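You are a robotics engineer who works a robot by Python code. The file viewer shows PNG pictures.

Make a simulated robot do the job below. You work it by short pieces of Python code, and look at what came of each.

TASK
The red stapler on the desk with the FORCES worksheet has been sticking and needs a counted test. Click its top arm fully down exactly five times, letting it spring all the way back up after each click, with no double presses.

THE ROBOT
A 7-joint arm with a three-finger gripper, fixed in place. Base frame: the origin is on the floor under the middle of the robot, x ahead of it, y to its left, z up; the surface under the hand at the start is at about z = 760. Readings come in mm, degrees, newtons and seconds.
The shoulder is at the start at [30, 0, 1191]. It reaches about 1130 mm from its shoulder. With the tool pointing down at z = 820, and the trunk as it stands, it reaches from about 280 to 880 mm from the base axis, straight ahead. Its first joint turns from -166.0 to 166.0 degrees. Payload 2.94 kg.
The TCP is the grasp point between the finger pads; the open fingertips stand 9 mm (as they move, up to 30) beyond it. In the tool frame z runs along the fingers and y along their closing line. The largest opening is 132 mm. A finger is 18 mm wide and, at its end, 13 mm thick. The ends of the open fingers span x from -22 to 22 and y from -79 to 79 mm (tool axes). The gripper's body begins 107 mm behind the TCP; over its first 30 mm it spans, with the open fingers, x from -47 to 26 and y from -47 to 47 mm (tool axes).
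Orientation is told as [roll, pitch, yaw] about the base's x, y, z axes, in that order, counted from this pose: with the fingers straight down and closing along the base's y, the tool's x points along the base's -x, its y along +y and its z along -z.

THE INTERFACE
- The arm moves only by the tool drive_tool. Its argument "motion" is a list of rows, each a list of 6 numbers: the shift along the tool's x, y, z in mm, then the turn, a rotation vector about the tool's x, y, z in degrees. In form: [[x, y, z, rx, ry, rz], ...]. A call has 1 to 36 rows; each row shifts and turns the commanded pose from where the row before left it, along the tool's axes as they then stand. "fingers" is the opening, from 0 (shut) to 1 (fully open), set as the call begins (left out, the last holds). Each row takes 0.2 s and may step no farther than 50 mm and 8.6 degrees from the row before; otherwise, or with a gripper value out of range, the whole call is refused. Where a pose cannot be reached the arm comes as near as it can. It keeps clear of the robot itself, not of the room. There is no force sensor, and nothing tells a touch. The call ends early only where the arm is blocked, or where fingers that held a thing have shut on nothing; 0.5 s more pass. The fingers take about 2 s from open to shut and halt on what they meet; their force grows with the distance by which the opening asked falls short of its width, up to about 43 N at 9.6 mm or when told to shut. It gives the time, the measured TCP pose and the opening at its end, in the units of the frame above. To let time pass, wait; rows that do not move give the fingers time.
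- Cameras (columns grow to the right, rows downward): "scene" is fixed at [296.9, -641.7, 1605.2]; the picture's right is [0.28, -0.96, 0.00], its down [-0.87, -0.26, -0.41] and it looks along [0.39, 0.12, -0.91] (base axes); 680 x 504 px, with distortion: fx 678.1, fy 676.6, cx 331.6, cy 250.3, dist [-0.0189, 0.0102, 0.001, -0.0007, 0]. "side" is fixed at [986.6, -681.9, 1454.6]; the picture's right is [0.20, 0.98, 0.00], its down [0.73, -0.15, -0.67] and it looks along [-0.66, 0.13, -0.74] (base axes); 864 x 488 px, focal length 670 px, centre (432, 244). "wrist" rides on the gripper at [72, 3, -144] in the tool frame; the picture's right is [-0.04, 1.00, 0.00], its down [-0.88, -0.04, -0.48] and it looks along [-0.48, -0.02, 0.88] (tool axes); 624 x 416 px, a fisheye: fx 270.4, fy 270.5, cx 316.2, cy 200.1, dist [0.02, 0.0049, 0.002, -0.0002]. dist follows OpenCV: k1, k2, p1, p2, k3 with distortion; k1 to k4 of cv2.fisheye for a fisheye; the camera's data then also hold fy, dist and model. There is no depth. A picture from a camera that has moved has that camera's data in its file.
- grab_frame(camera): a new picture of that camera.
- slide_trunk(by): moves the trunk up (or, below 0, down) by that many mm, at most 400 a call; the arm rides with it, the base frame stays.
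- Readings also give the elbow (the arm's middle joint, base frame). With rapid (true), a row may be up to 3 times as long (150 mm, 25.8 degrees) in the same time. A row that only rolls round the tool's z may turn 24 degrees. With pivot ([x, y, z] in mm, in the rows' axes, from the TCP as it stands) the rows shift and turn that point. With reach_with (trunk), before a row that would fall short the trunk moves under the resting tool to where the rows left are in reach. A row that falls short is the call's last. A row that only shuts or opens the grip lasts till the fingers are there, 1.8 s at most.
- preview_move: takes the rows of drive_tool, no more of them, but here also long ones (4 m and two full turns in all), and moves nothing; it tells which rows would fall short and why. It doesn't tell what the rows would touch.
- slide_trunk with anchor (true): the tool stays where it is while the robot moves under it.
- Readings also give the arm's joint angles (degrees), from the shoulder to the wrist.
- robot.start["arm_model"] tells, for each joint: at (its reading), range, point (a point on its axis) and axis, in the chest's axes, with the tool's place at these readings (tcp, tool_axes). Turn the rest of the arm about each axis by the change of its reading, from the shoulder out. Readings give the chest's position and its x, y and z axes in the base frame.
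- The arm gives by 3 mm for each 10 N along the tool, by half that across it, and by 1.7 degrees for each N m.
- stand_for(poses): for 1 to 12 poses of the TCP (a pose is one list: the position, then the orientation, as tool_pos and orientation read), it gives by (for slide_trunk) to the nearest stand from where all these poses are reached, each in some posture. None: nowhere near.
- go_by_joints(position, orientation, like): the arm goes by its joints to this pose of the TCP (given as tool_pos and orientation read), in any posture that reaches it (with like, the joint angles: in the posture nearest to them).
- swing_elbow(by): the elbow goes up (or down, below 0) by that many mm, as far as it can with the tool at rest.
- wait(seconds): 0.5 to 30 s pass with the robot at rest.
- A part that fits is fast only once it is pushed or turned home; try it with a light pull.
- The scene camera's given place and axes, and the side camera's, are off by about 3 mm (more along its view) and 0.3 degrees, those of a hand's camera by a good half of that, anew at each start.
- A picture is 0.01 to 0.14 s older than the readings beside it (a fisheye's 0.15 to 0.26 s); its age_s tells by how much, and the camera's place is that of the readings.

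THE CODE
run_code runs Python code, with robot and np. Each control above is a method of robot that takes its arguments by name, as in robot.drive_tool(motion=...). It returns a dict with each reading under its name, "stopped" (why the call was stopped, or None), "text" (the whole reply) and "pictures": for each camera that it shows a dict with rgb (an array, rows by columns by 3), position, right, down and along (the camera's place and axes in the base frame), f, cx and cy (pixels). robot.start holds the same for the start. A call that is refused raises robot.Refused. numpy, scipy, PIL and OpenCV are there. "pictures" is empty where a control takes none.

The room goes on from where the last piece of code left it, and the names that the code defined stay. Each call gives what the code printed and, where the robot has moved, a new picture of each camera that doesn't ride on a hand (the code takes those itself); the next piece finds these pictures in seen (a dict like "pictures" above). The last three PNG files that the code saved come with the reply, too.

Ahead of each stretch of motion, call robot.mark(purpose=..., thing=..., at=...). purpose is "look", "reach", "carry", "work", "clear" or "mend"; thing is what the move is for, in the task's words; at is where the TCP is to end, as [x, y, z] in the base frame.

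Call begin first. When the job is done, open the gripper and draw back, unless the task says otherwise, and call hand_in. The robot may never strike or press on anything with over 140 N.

Request:
begin()

```text
The code runs in /workdir/runs/start0.
clock: 0.0
tool_pos: [441.4, -426.4, 1032.0]
orientation: [0.1, 0.1, 0.0]
gripper_width: 132.0
joint angles: [46.2, 14.3, 31.4, 84.0, 0.1, 50.2, -46.2]
elbow: [201.1, -178.6, 1531.1]
trunk travel left (down, up): [-255.0, 285.0]
chest position: [4.0, -2.7, 1190.0]
chest axes: [[1.0, 0.0002, -0.0035], [-0.0002, 1.0, 0.0022], [0.0035, -0.0022, 1.0]]
at 0 s; pictures: scene, side
```

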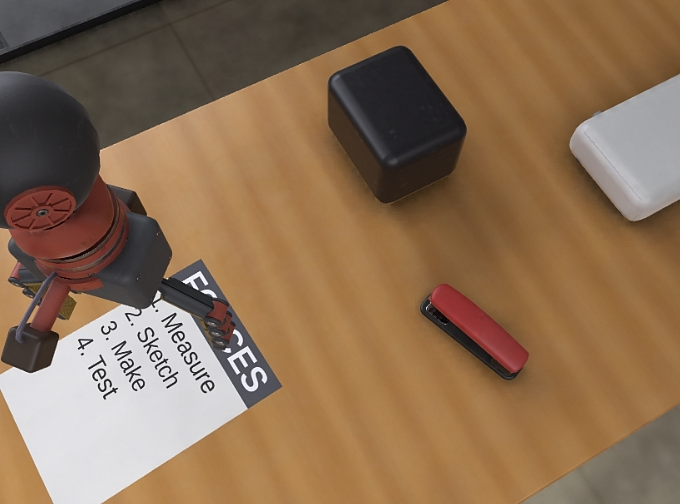

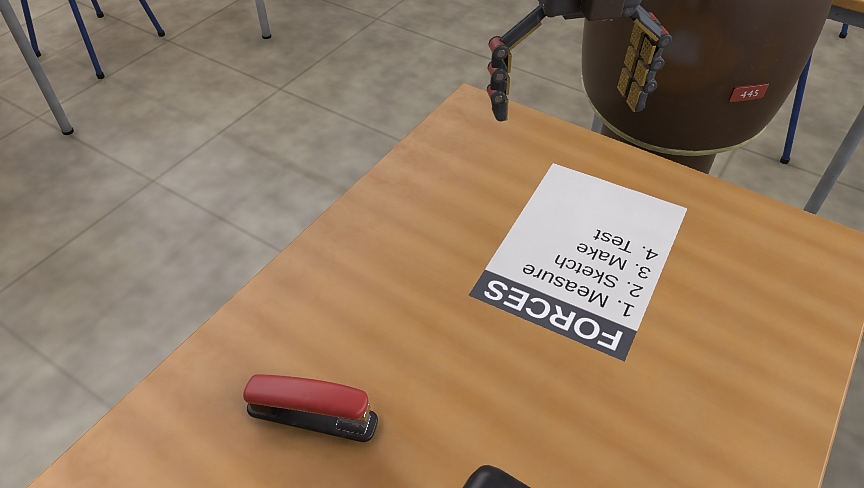

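```python
from PIL import Image
import cv2
print({k:v for k,v in robot.start.items() if k not in('pictures',)})
P=robot.start['pictures']
for k,p in P.items():
    print(k,{a:b for a,b in p.items() if a!='rgb'})
def crop(p,box,s,name):
    im=Image.fromarray(p['rgb']).crop(box); im=im.resize((im.width*s,im.height*s),Image.BICUBIC); im.save(name)
crop(P['scene'],(405,270,545,395),7,'a.png')
crop(P['side'],(230,360,395,455),7,'b.png')
w=robot.grab_frame(camera='wrist')['pictures']['wrist']
print({a:b for a,b in w.items() if a!='rgb'})
crop(w,(0,0,624,416),2,'c.png')
```

```text
{'stopped': None, 'text': 'clock: 0.0\ntool_pos: [441.4, -426.4, 1032.0]\norientation: [0.1, 0.1, 0.0]\ngripper_width: 132.0\njoint angles: [46.2, 14.3, 31.4, 84.0, 0.1, 50.2, -46.2]\nelbow: [201.1, -178.6, 1531.1]\ntrunk travel left (down, up): [-255.0, 285.0]\nchest position: [4.0, -2.7, 1190.0]\nchest axes: [[1.0, 0.0002, -0.0035], [-0.0002, 1.0, 0.0022], [0.0035, -0.0022, 1.0]]', 'clock': 0.0, 'tool_pos': [441.4, -426.4, 1032.0], 'orientation': [0.1, 0.1, 0.0], 'gripper_width': 132.0, 'joint angles': [46.2, 14.3, 31.4, 84.0, 0.1, 50.2, -46.2], 'elbow': [201.1, -178.6, 1531.1], 'trunk travel left (down, up)': [-255.0, 285.0], 'chest position': [4.0, -2.7, 1190.0], 'chest axes': [[1.0, 0.0002, -0.0035], [-0.0002, 1.0, 0.0022], [0.0035, -0.0022, 1.0]], 'arm_model': {'at': [46.16, 14.34, 31.36, 83.95, 0.07, 50.19, -46.21], 'range': [[-164.0, 164.0], [-84.0, 118.0], [-26.0, 95.0], [2.0, 147.0], [-164.0, 164.0], [-115.0, 115.0], [-172.0, 172.0]], 'point': [[26.4, 2.3, -176.8], [25.8, 2.7, 1.2], [63.4, -36.8, 218.0], [193.9, -172.9, 345.2], [282.9, -265.5, 293.4], [433.2, -421.8, 115.2], [433.6, -422.0, 45.2]], 'axis': [[0.0035, -0.0022, -1.0], [0.7213, 0.6926, 0.001], [0.7213, 0.6926, 0.001], [0.7213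, 0.6926, 0.001], [0.5355, -0.5568, -0.635], [0.7218, 0.6921, 0.0019], [0.006, -0.0036, -1.0]], 'slides': [False, False, False, False, False, False, False], 'tcp': [434.8, -422.7, -152.8], 'tool_axes': [[-1.0, -0.0002, -0.006], [-0.0002, 1.0, -0.0036], [0.006, -0.0036, -1.0]]}}
scene {'position': array([ 296.9, -641.7, 1605.2]), 'right': array([ 0.2848, -0.9586,  0.    ]), 'down': array([-0.8739, -0.2596, -0.4109]), 'along': array([ 0.3939,  0.117 , -0.9117]), 'f': 678.1, 'cx': 331.6, 'cy': 250.3, 'fy': 676.6, 'dist': array([-0.0189,  0.0102,  0.001 , -0.0007,  0.    ]), 'model': 'radial', 'age_s': 0.038}
wrist {'position': array([ 372.4, -424.6, 1176. ]), 'right': array([0.0428, 0.9991, 0.0026]), 'down': array([ 0.879 , -0.0388,  0.4752]), 'along': array([ 0.4748, -0.018 , -0.8798]), 'f': 270.4, 'cx': 316.2, 'cy': 200.1, 'fy': 270.5, 'dist': array([ 0.02  ,  0.0049,  0.002 , -0.0002]), 'model': 'fisheye', 'age_s': 0.226}
side {'position': array([ 986.6, -681.9, 1454.6]), 'right': array([0.2004, 0.9797, 0.    ]), 'down': array([ 0.7274, -0.1488, -0.6698]), 'along': array([-0.6563,  0.1342, -0.7425]), 'f': 670.4, 'cx': 432.0, 'cy': 244.0, 'age_s': 0.014}
{'position': array([ 372.4, -424.6, 1176. ]), 'right': array([0.0428, 0.9991, 0.0026]), 'down': array([ 0.879 , -0.0388,  0.4752]), 'along': array([ 0.4748, -0.018 , -0.8798]), 'f': 270.4, 'cx': 316.2, 'cy': 200.1, 'fy': 270.5, 'dist': array([ 0.02  ,  0.0049,  0.002 , -0.0002]), 'model': 'fisheye', 'age_s': 0.226}
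at 0 s; pictures: a.png, b.png, c.png
```

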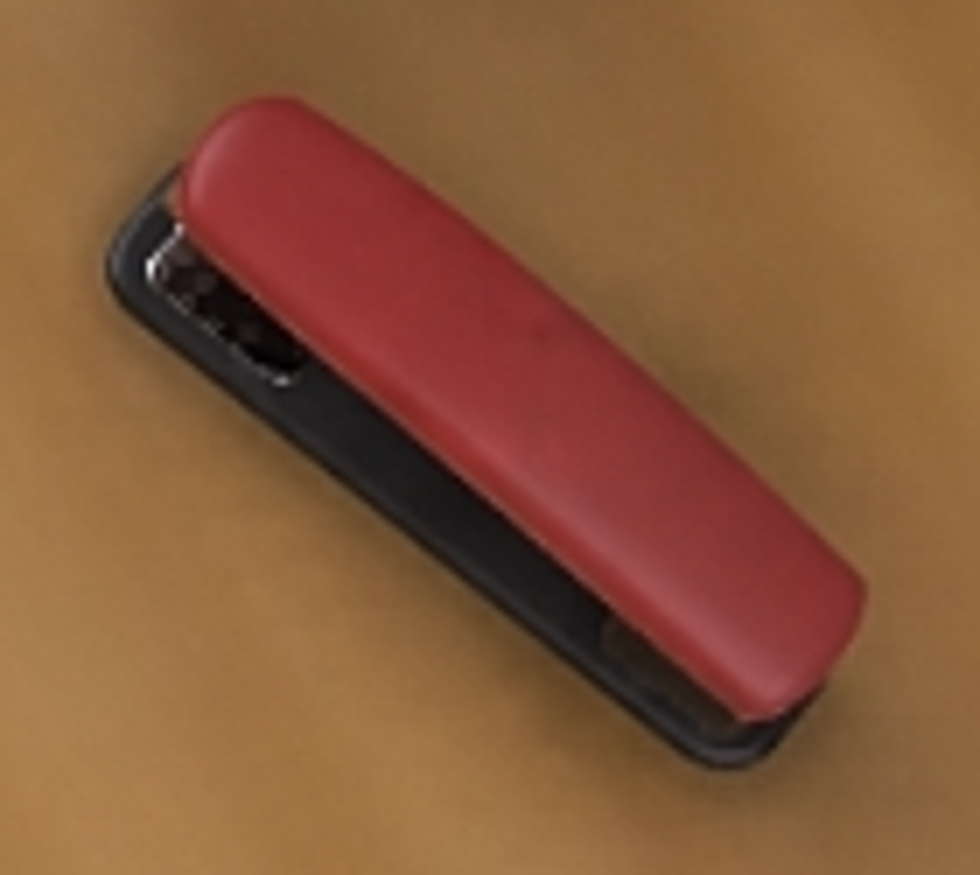

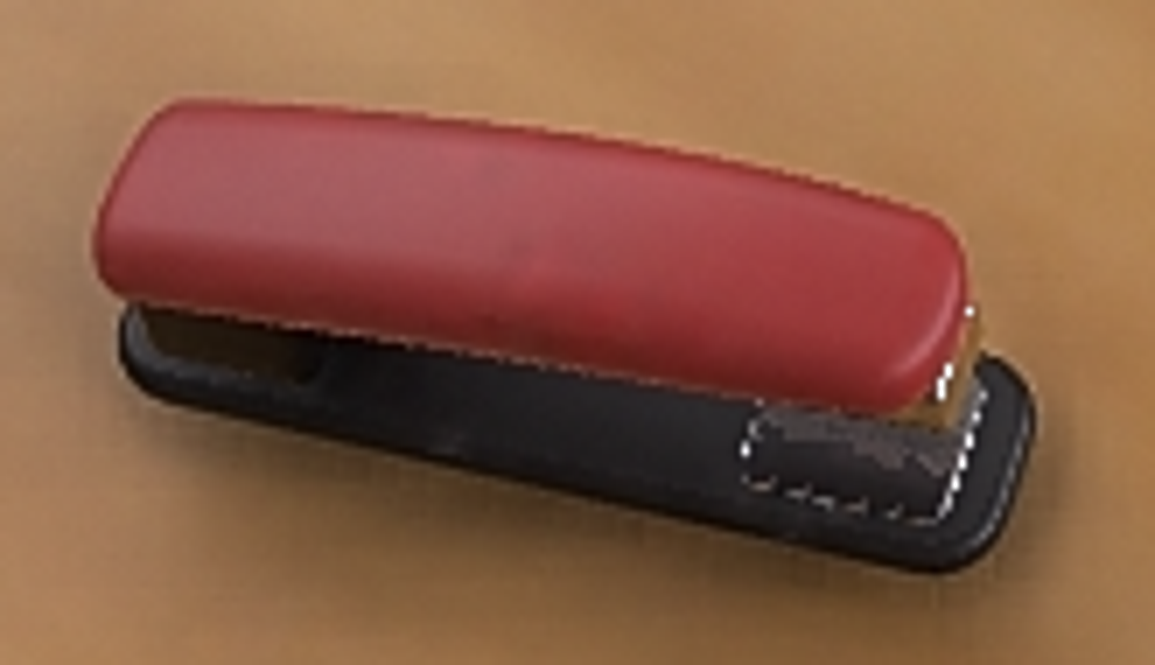

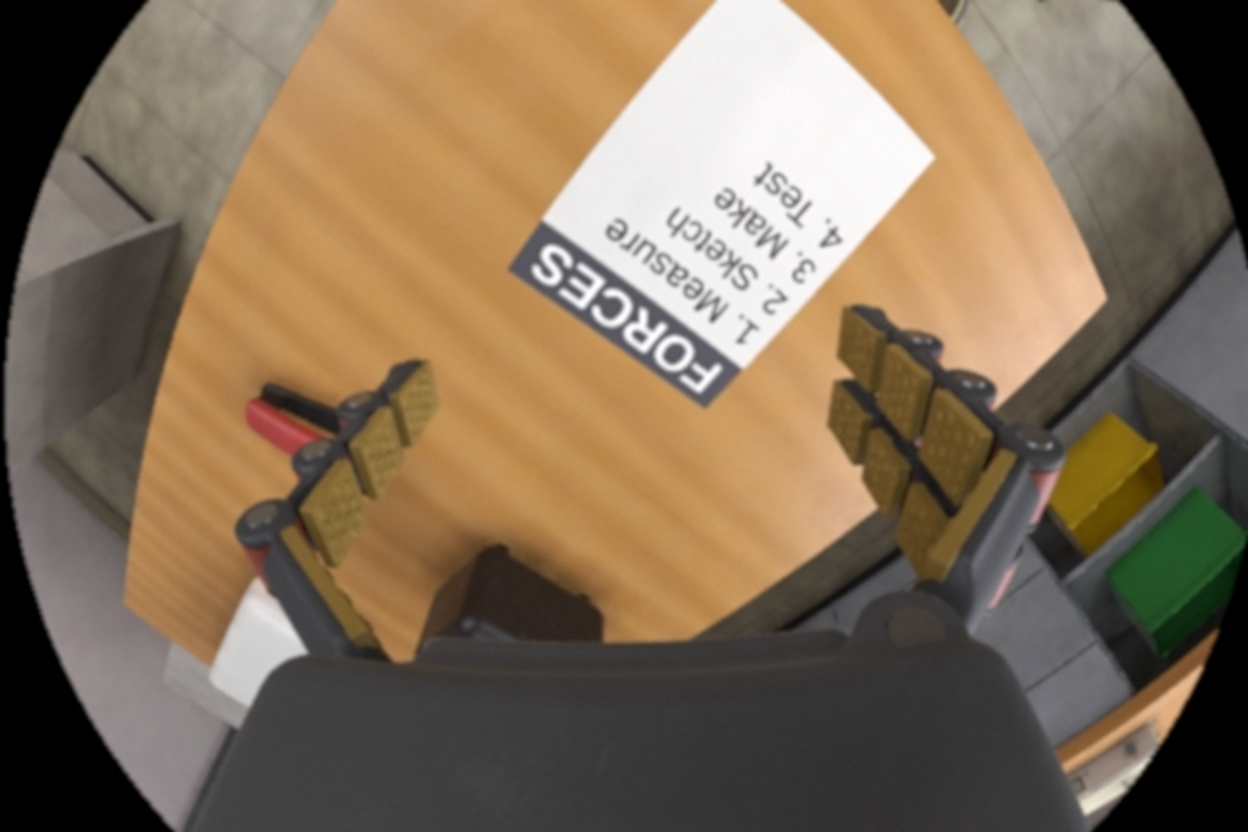

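```python
def Rm(p): return np.array([p['right'],p['down'],p['along']],float)
def K(p): return np.array([[p['f'],0,p['cx']],[0,p.get('fy',p['f']),p['cy']],[0,0,1.]])
def ray(p,uv):
    uv=np.array(uv,float).reshape(1,1,2)
    if p.get('model')=='fisheye': n=cv2.fisheye.undistortPoints(uv,K(p),np.array(p['dist'],float)).ravel()
    else: n=cv2.undistortPoints(uv,K(p),np.array(p.get('dist',np.zeros(5)),float)).ravel()
    d=Rm(p).T@np.array([n[0],n[1],1]); return np.array(p['position'],float),d/np.linalg.norm(d)
def proj(p,X):
    X=np.array(X,float).reshape(-1,3); c=(X-p['position'])@Rm(p).T
    if p.get('model')=='fisheye': return cv2.fisheye.projectPoints(c.reshape(-1,1,3),np.zeros(3),np.zeros(3),K(p),np.array(p['dist'],float))[0].reshape(-1,2)
    return cv2.projectPoints(c,np.zeros(3),np.zeros(3),K(p),np.array(p.get('dist',np.zeros(5)),float))[0].reshape(-1,2)
def tri(*obs):
    A=np.zeros((3,3));b=np.zeros(3);rs=[ray(p,uv) for p,uv in obs]
    for o,d in rs:
        M=np.eye(3)-np.outer(d,d);A+=M;b+=M@o
    X=np.linalg.solve(A,b); return X.round(1),[round(float(np.linalg.norm(np.cross(X-o,d))),1) for o,d in rs]
def onz(p,uv,z):
    o,d=ray(p,uv); return o+d*(z-o[2])/d[2]
sc,sd=P['scene'],P['side']
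print(tri((sc,(282,387)),(sd,(469,295))), tri((sc,(282,387)),(sd,(469,295)),(w,(254.5,134))))
print(tri((sc,(201,259)),(sd,(625,361))), tri((sc,(201,259)),(sd,(625,361)),(w,(353,203.5))))
A=lambda x,y:(405+(x+.5)/7-.5,270+(y+.5)/7-.5)
B=lambda x,y:(230+(x+.5)/7-.5,360+(y+.5)/7-.5)
for n,uv in dict(fl=(105,270),rl=(720,770),anvil1=(150,270),anvil2=(285,382)).items(): print(n,onz(sc,A(*uv),768).round(1))
for n,uv in dict(fr=(950,570),fl=(1025,380),rr=(130,380),an1=(935,520),an2=(748,480),an3=(985,395)).items(): print(n,onz(sd,B(*uv),768).round(1))
print('nose',tri((sc,A(225,125)),(sd,B(945,315))))
print('rear',tri((sc,A(820,660)),(sd,B(130,170))))
crop(sc,(0,0,680,504),2,'a.png');crop(sd,(0,0,864,488),2,'b.png');crop(sd,(470,0,700,130),5,'c.png')
```

```text
(array([ 465.2, -525.9,  753.3]), [0.4, 0.4]) (array([ 468.8, -526.6,  758.4]), [4.6, 0.1, 4.5])
(array([ 601.7, -363.9,  753.1]), [0.5, 0.5]) (array([ 603.7, -366.8,  759. ]), [4.1, 1.4, 3.4])
fl [ 611.8 -667.9  768. ]
rl [ 551.1 -795.4  768. ]
anvil1 [ 614.2 -675.9  768. ]
anvil2 [ 600.  -704.9  768. ]
fr [ 648.5 -687.   768. ]
fl [ 618.7 -670.9  768. ]
rr [ 590.  -811.5  768. ]
an1 [ 639.8 -688.2  768. ]
an2 [ 627.1 -716.2  768. ]
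an3 [ 620.1 -677.5  768. ]
nose (array([ 628.6, -681.3,  810.9]), [0.6, 0.6])
rear (array([ 567.6, -804.9,  793.7]), [1.0, 1.0])
at 0 s; pictures: a.png, b.png, c.png
```

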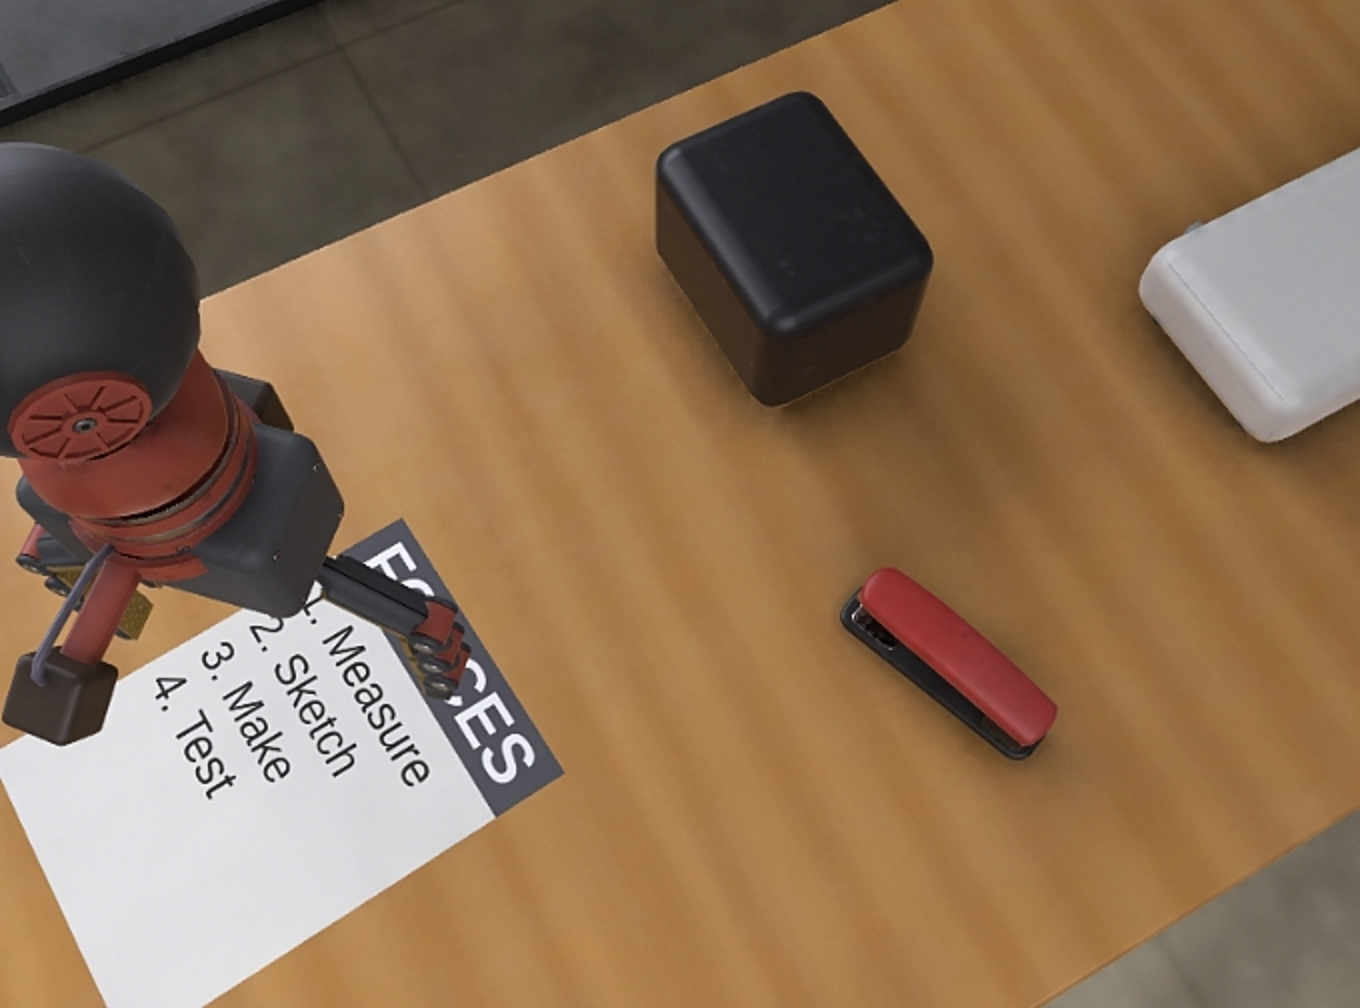

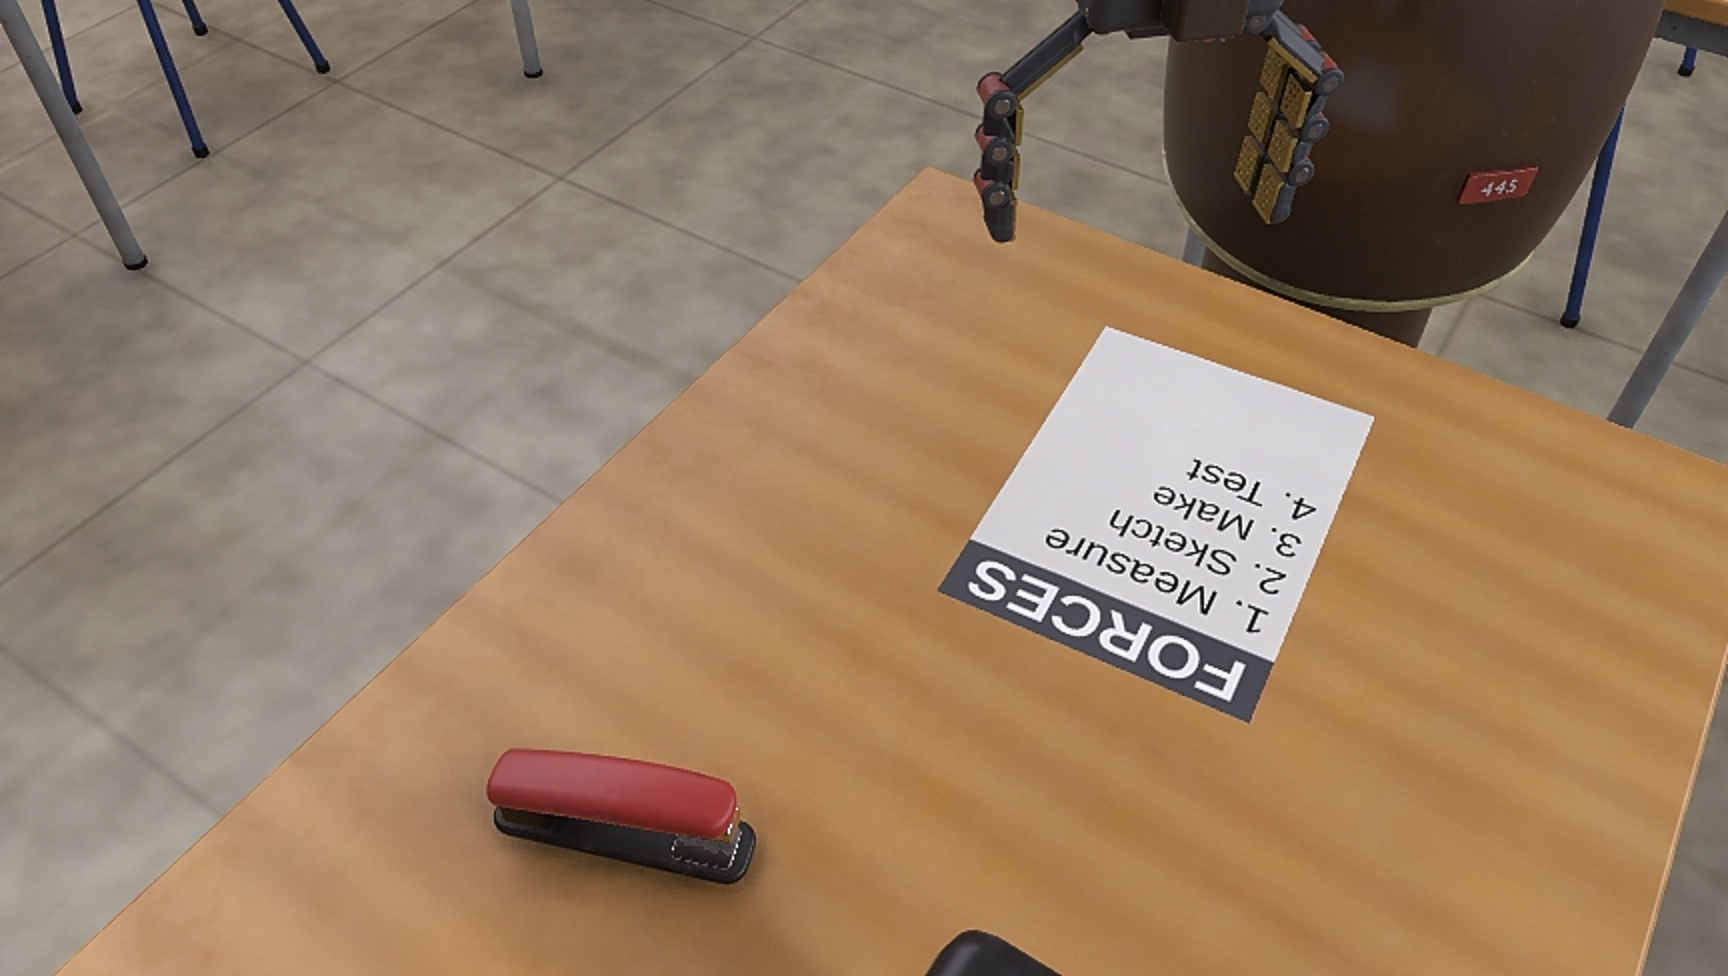

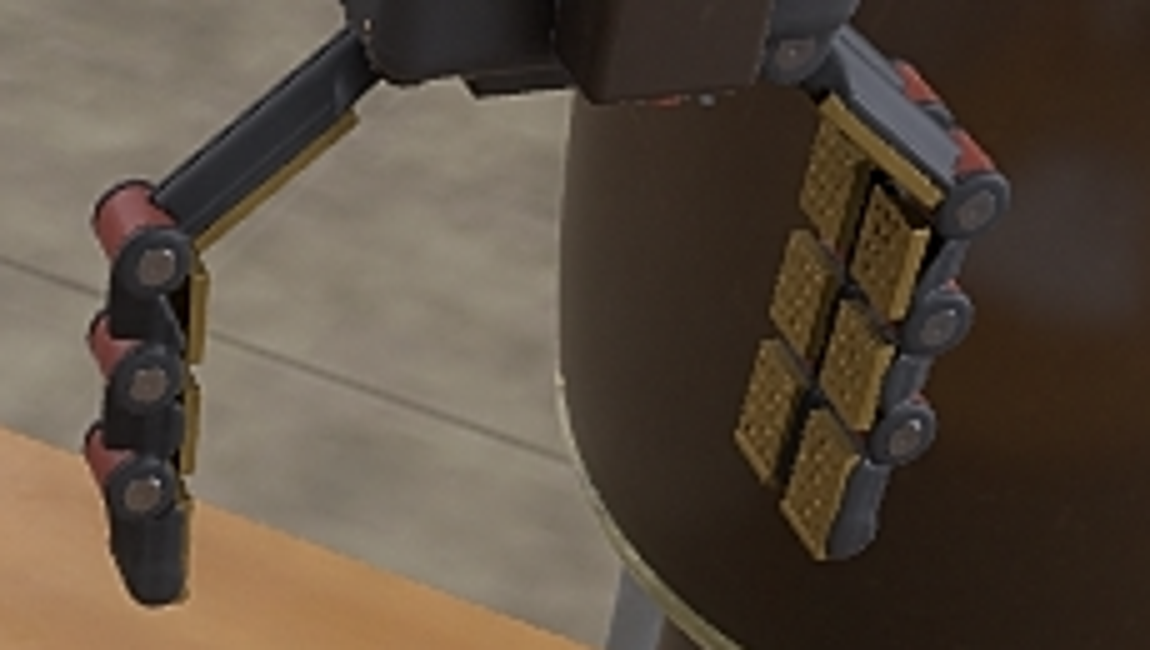

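```python
from scipy.spatial.transform import Rotation as Ro
R0=np.diag([-1.,1,-1])
def Rt(o): return Ro.from_euler('xyz',o,degrees=True).as_matrix()@R0
def row(p0,Ra,p1,Rb): return list(Ra.T@(np.array(p1,float)-p0))+list(Ro.from_matrix(Ra.T@Rb).as_rotvec(degrees=True))
p0=np.array(robot.start['tool_pos']);Ra=Rt(robot.start['orientation'])
ori=[0,0,-26]
print(robot.stand_for(poses=[[620,-699,z]+ori for z in (900,850,800)])['text'])
Rb=Rt(ori)
rows=[row(p0,Ra,[620,-699,900],Rb),[0,0,50,0,0,0],[0,0,50,0,0,0]]
print(robot.preview_move(motion=rows)['text'])
```

```text
by: None
would fall short: row 1, 2, 3 (row 1: the arm is stretched; short by 53.0 mm and 4.0 degrees; no clear posture reaches the last pose from here; with reach_with the robot looks for a place from which the rows are in reach)
at 0 s; pictures: scene, side
```

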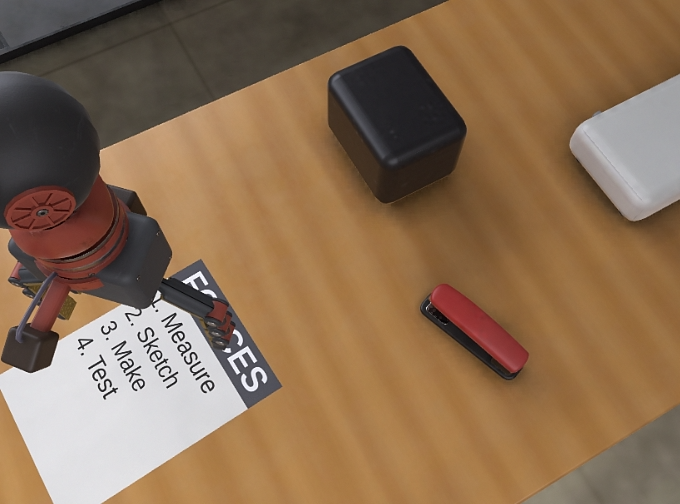

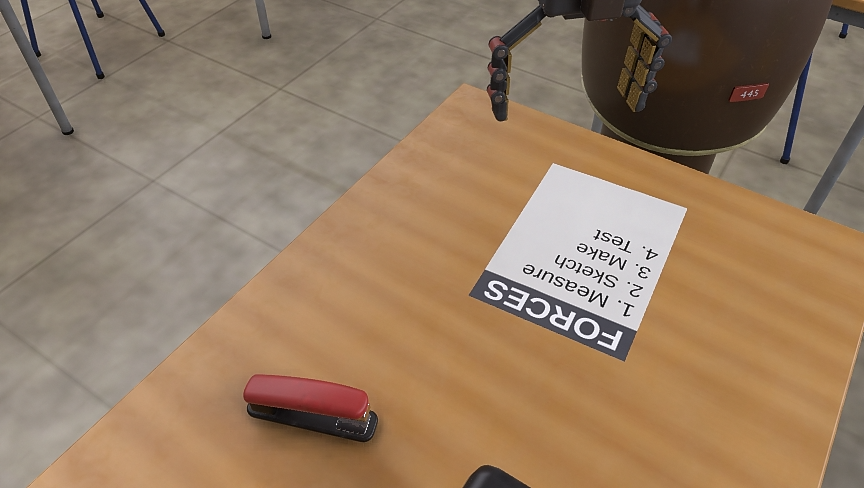

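```python
from scipy.ndimage import map_coordinates
from scipy.optimize import least_squares
def edgepts(p,a,b,n=25,hw=4,t0=.08,t1=.92):
    im=p['rgb'].astype(float); out=[]
    for t in np.linspace(t0,t1,n):
        X=a+(b-a)*t; u=proj(p,X)[0]; u2=proj(p,X+(b-a)*.01)[0]; d=(u2-u)/np.linalg.norm(u2-u); nn=np.array([-d[1],d[0]])
        if not(8<u[0]<im.shape[1]-8 and 8<u[1]<im.shape[0]-8): continue
        s=np.arange(-hw,hw+.01,.25); q=u+s[:,None]*nn
        v=np.stack([map_coordinates(im[...,c],[q[:,1],q[:,0]],order=1) for c in range(3)],1)
        g=np.linalg.norm(np.gradient(v,axis=0),axis=1); i=g.argmax(); m=(abs(s-s[i])<=1.5); wt=g[m]**2
        out.append(u+nn*(s[m]@wt/wt.sum()))
    return np.array(out)
C=[onz(sd,uv,754) for uv in [(469,295),(625,361),(686.5,208),(553,163)]]
for name,p in (('side',sd),('scene',sc),('wrist',w)):
  for z in (754,760):
    L=[]
    for i in range(4):
        e=edgepts(p,C[i],C[(i+1)%4],hw=5 if name!='wrist' else 7)
        if len(e)<4: L.append(None);continue
        X=np.array([onz(p,u,z) for u in e]); d=C[(i+1)%4]-C[i]; d/=np.linalg.norm(d); n=np.array([d[1],-d[0],0])
        off=(X-np.mean(C,0))@n; L.append(round(float(np.median(off)),1))
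    print(name,z,L)
def redmask(p):
    im=p['rgb'].astype(float); return (im[...,0]>1.5*im[...,1])&(im[...,1]-im[...,2]<14)&(im[...,0]>60)
ax=np.array([np.cos(np.radians(63.7)),np.sin(np.radians(63.7)),0]); lat=np.array([ax[1],-ax[0],0]); N=np.array([628.6,-681.3,0])
def ortho(p,z,s=6):
    a=np.arange(-160,25,1/s);b=np.arange(-40,40,1/s);aa,bb=np.meshgrid(a,b)
    X=N+aa[...,None]*ax+bb[...,None]*lat+[0,0,z];u=proj(p,X.reshape(-1,3)).reshape(*aa.shape,2).astype(np.float32)
    im=cv2.remap(p['rgb'],u[...,0],u[...,1],cv2.INTER_CUBIC)
    for t in range(-160,25,20): im[::4,int((t+160)*s)]=255
    for t in (-20,0,20): im[int((t+40)*s),::4]=255
    return im
Image.fromarray(np.vstack([ortho(sc,763),ortho(sd,763)])).save('a.png')
Image.fromarray(np.vstack([ortho(sc,808),ortho(sd,808)])).save('b.png')
for th in (14,17,20,23):
    Rb=Rt([0,-th,-26.3]); c=np.array([620,-699,870.]); t=c-Rb@[20,5,27]
    dn=list(Rb.T@[0,0,-50])+[0,0,0]
    print(th,t.round(1),Rb[:,2].round(2),robot.preview_move(motion=[row(p0,Ra,t,Rb),dn,dn])['text'])
```

```text
side 754 [150.2, 105.7, 150.1, 106.9]
side 760 [154.5, 105.7, 143.2, 105.1]
scene 754 [149.8, 106.0, 149.8, 106.1]
scene 760 [149.4, 103.1, 148.1, 107.5]
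wrist 754 [149.9, 109.4, 139.8, 103.1]
wrist 760 [148.0, 106.6, 137.6, 102.9]
14 [ 629.3 -709.2  901. ] [ 0.22 -0.11 -0.97] would fall short: row 1, 2, 3 (row 1: the arm is stretched; short by 4.0 mm and 0.0 degrees; no clear posture reaches the last pose from here; it does with the tool turned by [-13.0, -27.0, 0.0] degrees about the base axes; with reach_with the robot looks for a place from which the rows are in reach)
17 [ 627.9 -708.5  901.7] [ 0.26 -0.13 -0.96] every row is in reach
20 [ 626.4 -707.7  902.2] [ 0.31 -0.15 -0.94] every row is in reach
23 [ 624.8 -707.   902.7] [ 0.35 -0.17 -0.92] every row is in reach
at 0 s; pictures: scene, side, a.png, b.png
```

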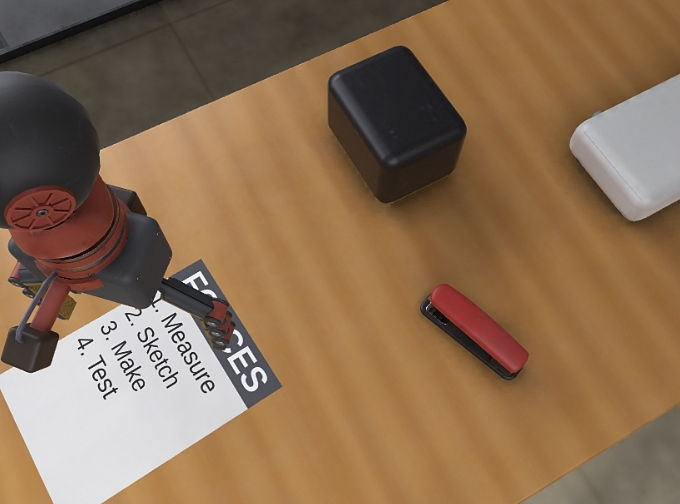

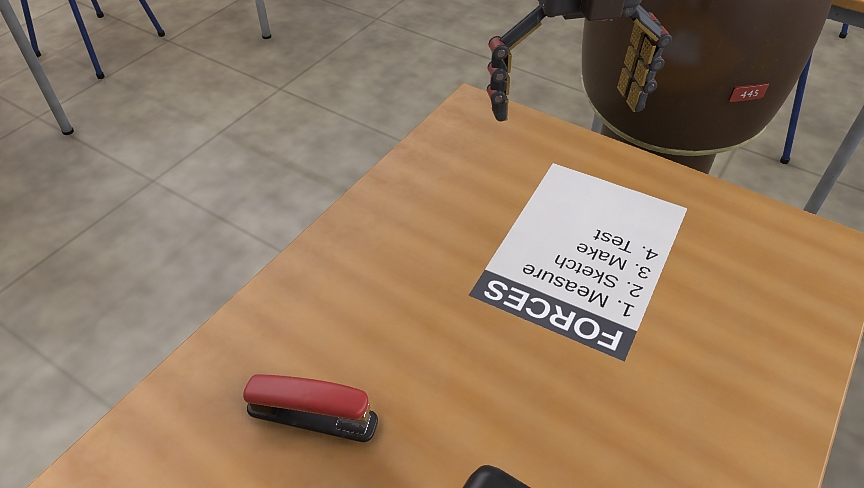

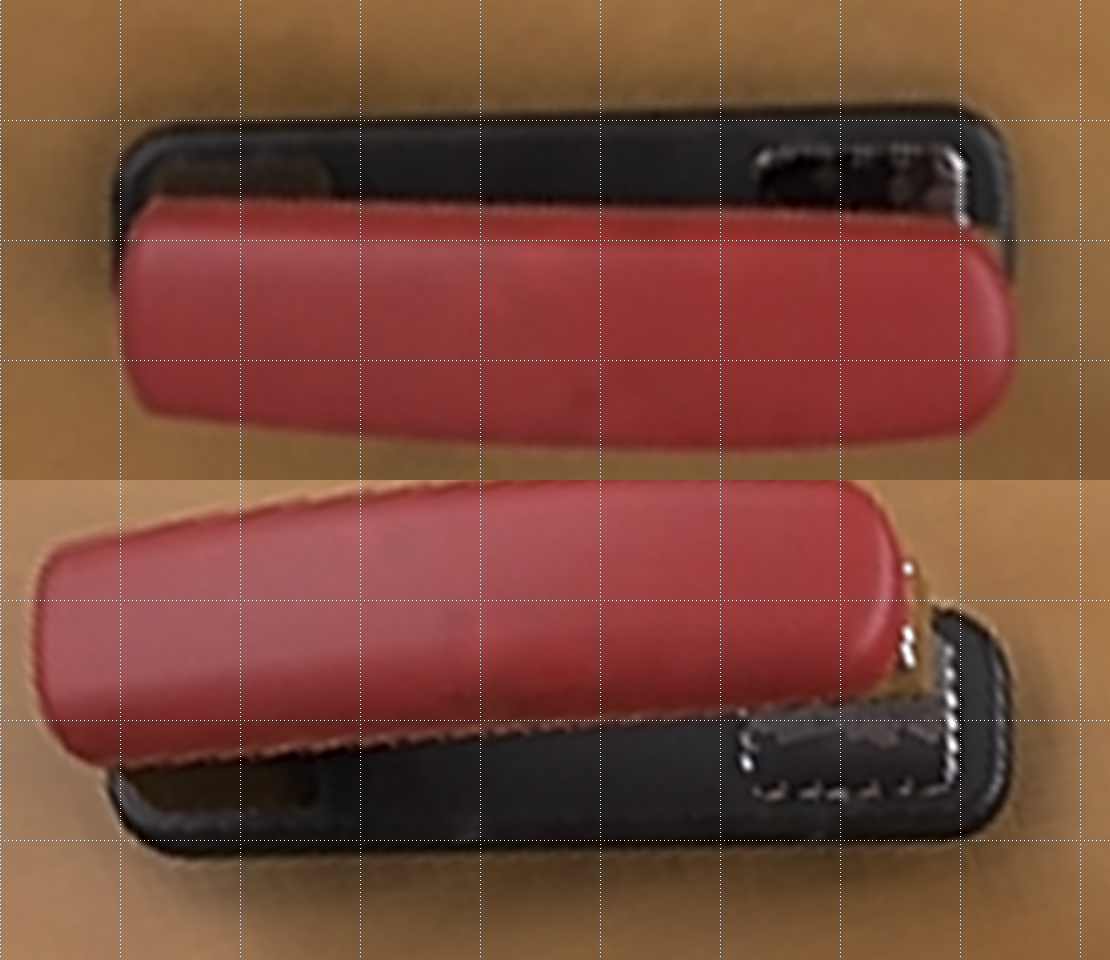

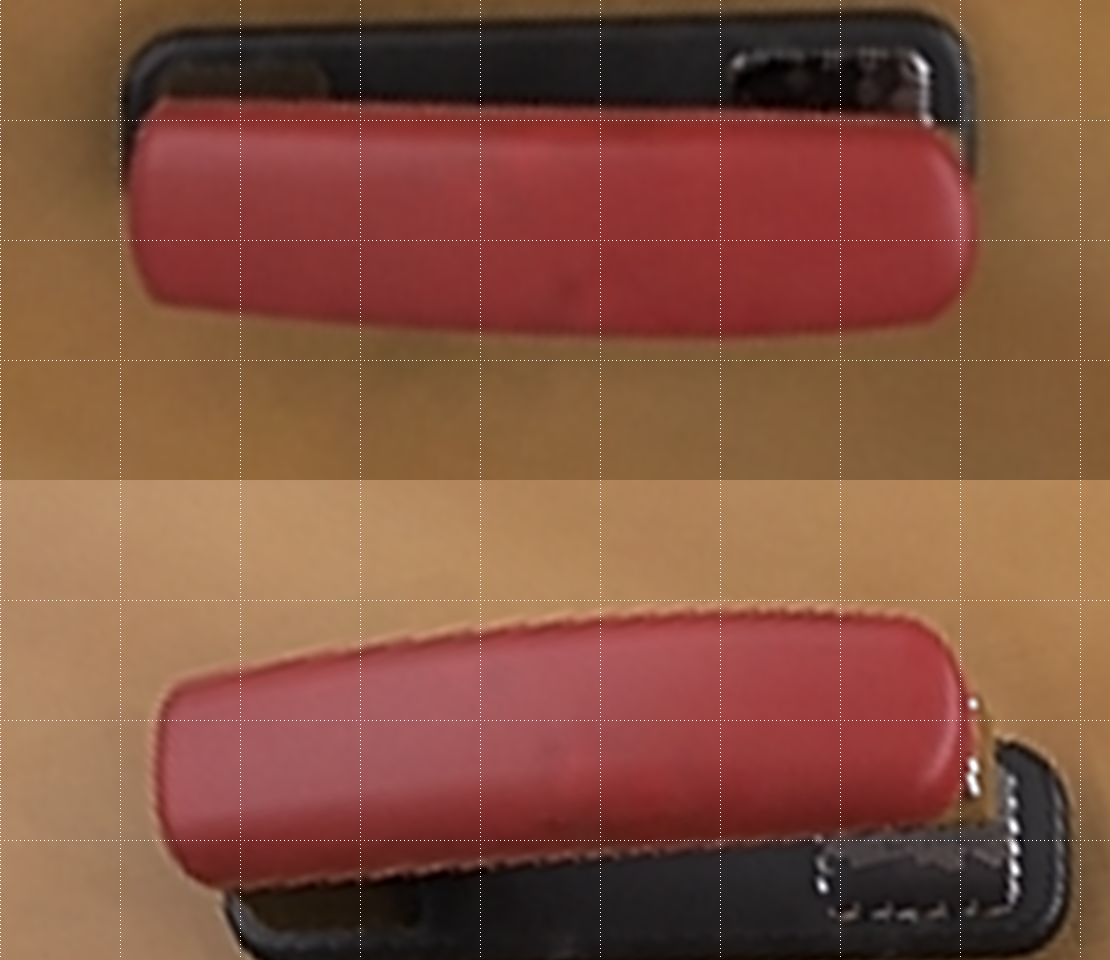

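```python
from scipy.spatial.transform import Slerp
c=np.array([617.9,-698.3,868.])
for o in ([0,-14,-26.3],[0,-20,-24.7],[-8,-16,-24.7],[-8,-17,-24.7],[-10,-16,-24.7]):
    Rb=Rt(o); t=c-Rb@[20,5,27]; print(o,Rb[:,2].round(3),[round(np.linalg.norm(t+[0,0,dz]-268*Rb[:,2]-[30,0,1191]),1) for dz in (0,-45,-90)])
def path(pa,Ra,pb,Rb,n):
    s=np.linspace(0,1,n+1); s=s*s*(3-2*s); sl=Slerp([0,1],Ro.from_matrix([Ra,Rb]))(s).as_matrix()
    ps=pa+(np.array(pb)-pa)*s[:,None]
    return [[float(v) for v in row(ps[i],sl[i],ps[i+1],sl[i+1])] for i in range(n)]
ORI=[-8,-17,-24.7];Rb=Rt(ORI);hover=c-Rb@[20,5,27]
rows=path(p0,Ra,hover,Rb,13)
print(hover,np.round(rows,1));print(robot.preview_move(motion=rows)['text'])
# black box top corner nearest the stapler
print(onz(sc,(388,203),760),[onz(sc,(388,163),z).round() for z in (850,870,890)])
```

```text
[0, -14, -26.3] [ 0.217 -0.107 -0.97 ] [np.float64(868.2), np.float64(871.0), np.float64(876.1)]
[0, -20, -24.7] [ 0.311 -0.143 -0.94 ] [np.float64(842.5), np.float64(845.8), np.float64(851.4)]
[-8, -16, -24.7] [ 0.19  -0.24  -0.952] [np.float64(842.6), np.float64(845.7), np.float64(851.2)]
[-8, -17, -24.7] [ 0.205 -0.247 -0.947] [np.float64(838.1), np.float64(841.3), np.float64(846.9)]
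[-10, -16, -24.7] [ 0.174 -0.271 -0.947] [np.float64(838.8), np.float64(842.0), np.float64(847.6)]
[ 627.49058174 -704.02505022  900.08184131] [[ -3.1  -4.7   2.2   0.2  -0.3   0.4]
 [ -8.8 -12.9   6.2   0.5  -0.7   1.2]
 [-13.7 -19.3   9.8   0.8  -1.1   1.8]
 [-17.9 -23.8  13.2   1.   -1.4   2.3]
 [-21.3 -26.2  16.1   1.2  -1.6   2.7]
 [-23.8 -26.8  18.6   1.3  -1.7   2.9]
 [-25.1 -25.8  20.4   1.3  -1.7   3. ]
 [-25.2 -23.4  21.3   1.3  -1.7   2.9]
 [-23.8 -20.   20.9   1.2  -1.6   2.7]
 [-20.9 -16.1  19.1   1.   -1.4   2.3]
 [-16.6 -11.7  15.7   0.8  -1.1   1.8]
 [-11.   -7.2  10.6   0.5  -0.7   1.2]
 [ -3.9  -2.5   3.9   0.2  -0.3   0.4]]
every row is in reach
[ 755.16289716 -588.6845737   760.        ] [array([ 763., -580.,  850.]), array([ 751., -581.,  870.]), array([ 739., -583.,  890.])]
at 0 s; pictures: scene, side
```

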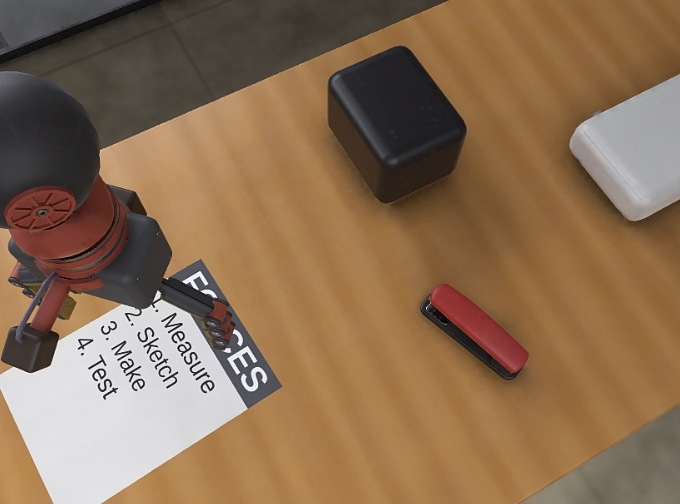

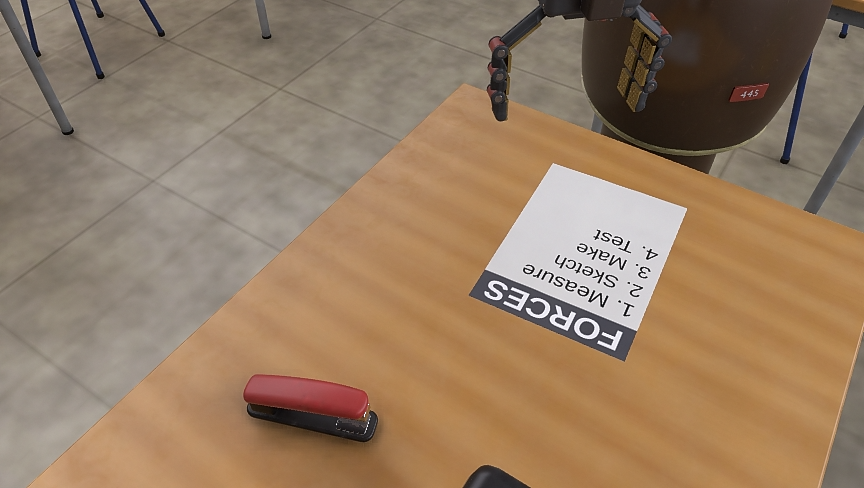

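```python
hover=hover-[0,0,10]
robot.mark(purpose='reach',thing="red stapler's top arm",at=[float(v) for v in hover])
r=robot.drive_tool(motion=path(p0,Ra,hover,Rb,13),fingers=0)
print(r['text']);print(hover)
r_h=r
w1=robot.grab_frame(camera='wrist')['pictures']['wrist'];sd1=robot.grab_frame(camera='side')['pictures']['side']
crop(w1,(0,0,624,416),2,'a.png');crop(sd1,(220,250,460,460),5,'b.png')
```

```text
clock: 3.9
tool_pos: [627.2, -704.3, 893.0]
orientation: [-7.9, -17.1, -24.5]
gripper_width: 0.0
joint angles: [49.8, 67.4, 12.7, 32.5, 0.1, 48.2, -24.2]
elbow: [308.2, -329.7, 1273.2]
joints allow a turn about the tool's z of: [190.0, -150.0]
trunk travel left (down, up): [-255.0, 285.0]
chest position: [5.5, -4.8, 1190.8]
chest axes: [[1.0, 0.0, -0.0048], [0.0, 1.0, 0.0043], [0.0048, -0.0043, 1.0]]
[ 627.49058174 -704.02505022  890.08184131]
at 4 s; pictures: scene, side, a.png, b.png
```

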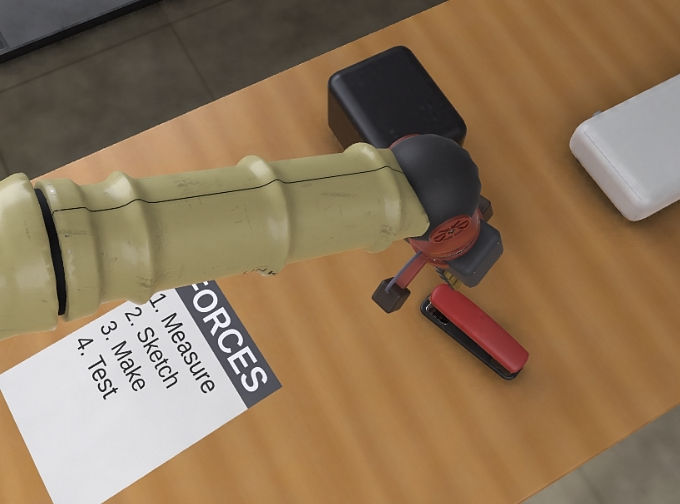

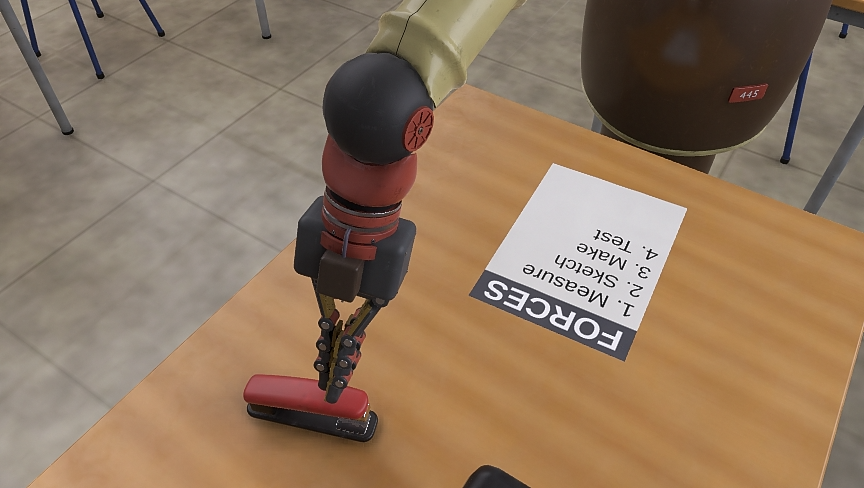

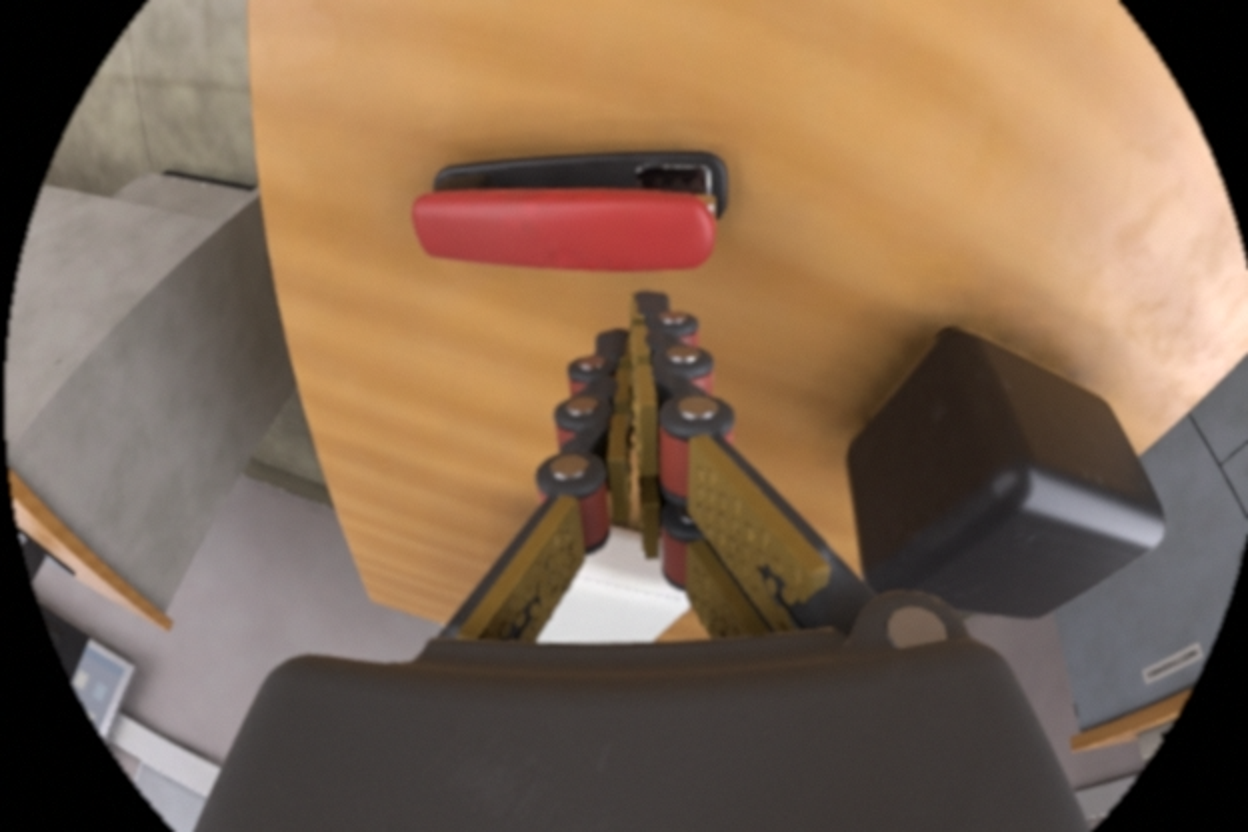

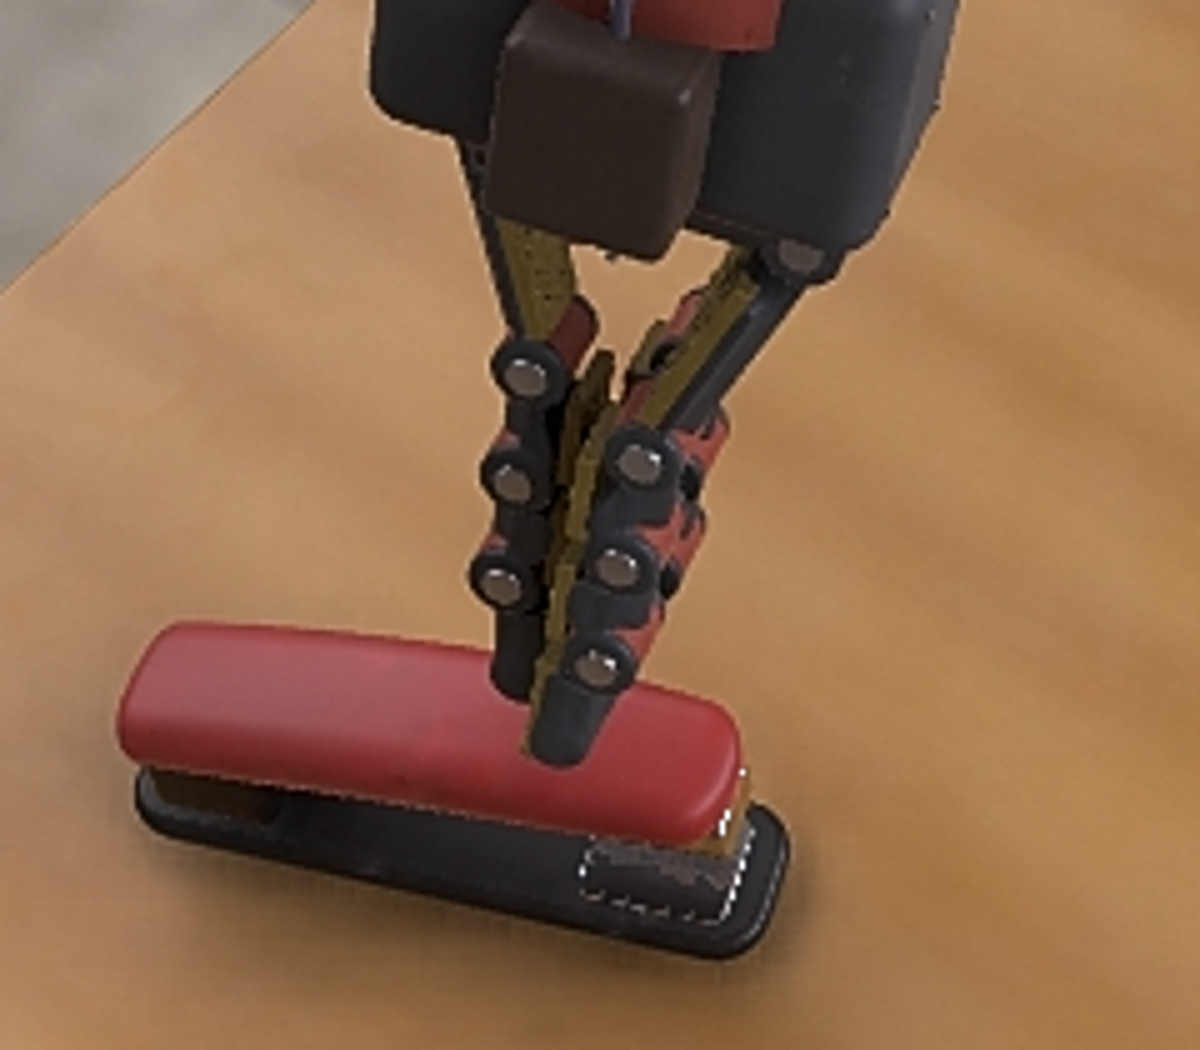

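```python
sc1=seen['scene']
ph=np.array(r['tool_pos']);Rh=Rt(r['orientation'])
def overlay(p,box,s,polys,name=None):
    im=Image.fromarray(p['rgb']).crop(box); im=np.array(im.resize((im.width*s,im.height*s),Image.BICUBIC))
    for X,col in polys:
        u=(proj(p,X)-box[:2]+.5)*s-.5
        cv2.polylines(im,[u.round().astype(np.int32)],True,col,1)
    if name: Image.fromarray(im).save(name)
    return im
def tipp(ph,Rh,z):
    out=[]
    for x0,x1,y0,y1 in((4,22,0,13),(-22,-4,0,13),(-9,9,-13,0)):
        out.append((ph+np.array([[x0,y0,z],[x1,y0,z],[x1,y1,z],[x0,y1,z]])@Rh.T,(0,255,0)))
    return out
a=overlay(w1,(270,120,370,220),6,tipp(ph,Rh,27));b=overlay(sd1,(290,330,390,430),6,tipp(ph,Rh,27));c_=overlay(sc1,(400,240,500,340),6,tipp(ph,Rh,27))
Image.fromarray(np.hstack([a,b,c_])).save('a.png')
Image.fromarray(np.vstack([ortho(w1,763),ortho(w1,770)])).save('b.png')
Image.fromarray(np.vstack([ortho(w1,808),ortho(w1,816)])).save('c.png')
print(w1['position'],(w1['position']-N)@ax,(w1['position']-N)@lat)
```

```text
[ 536.5 -637.7 1008.8] -1.7200483101890265 -101.8843041582491
at 4 s; pictures: a.png, b.png, c.png
```

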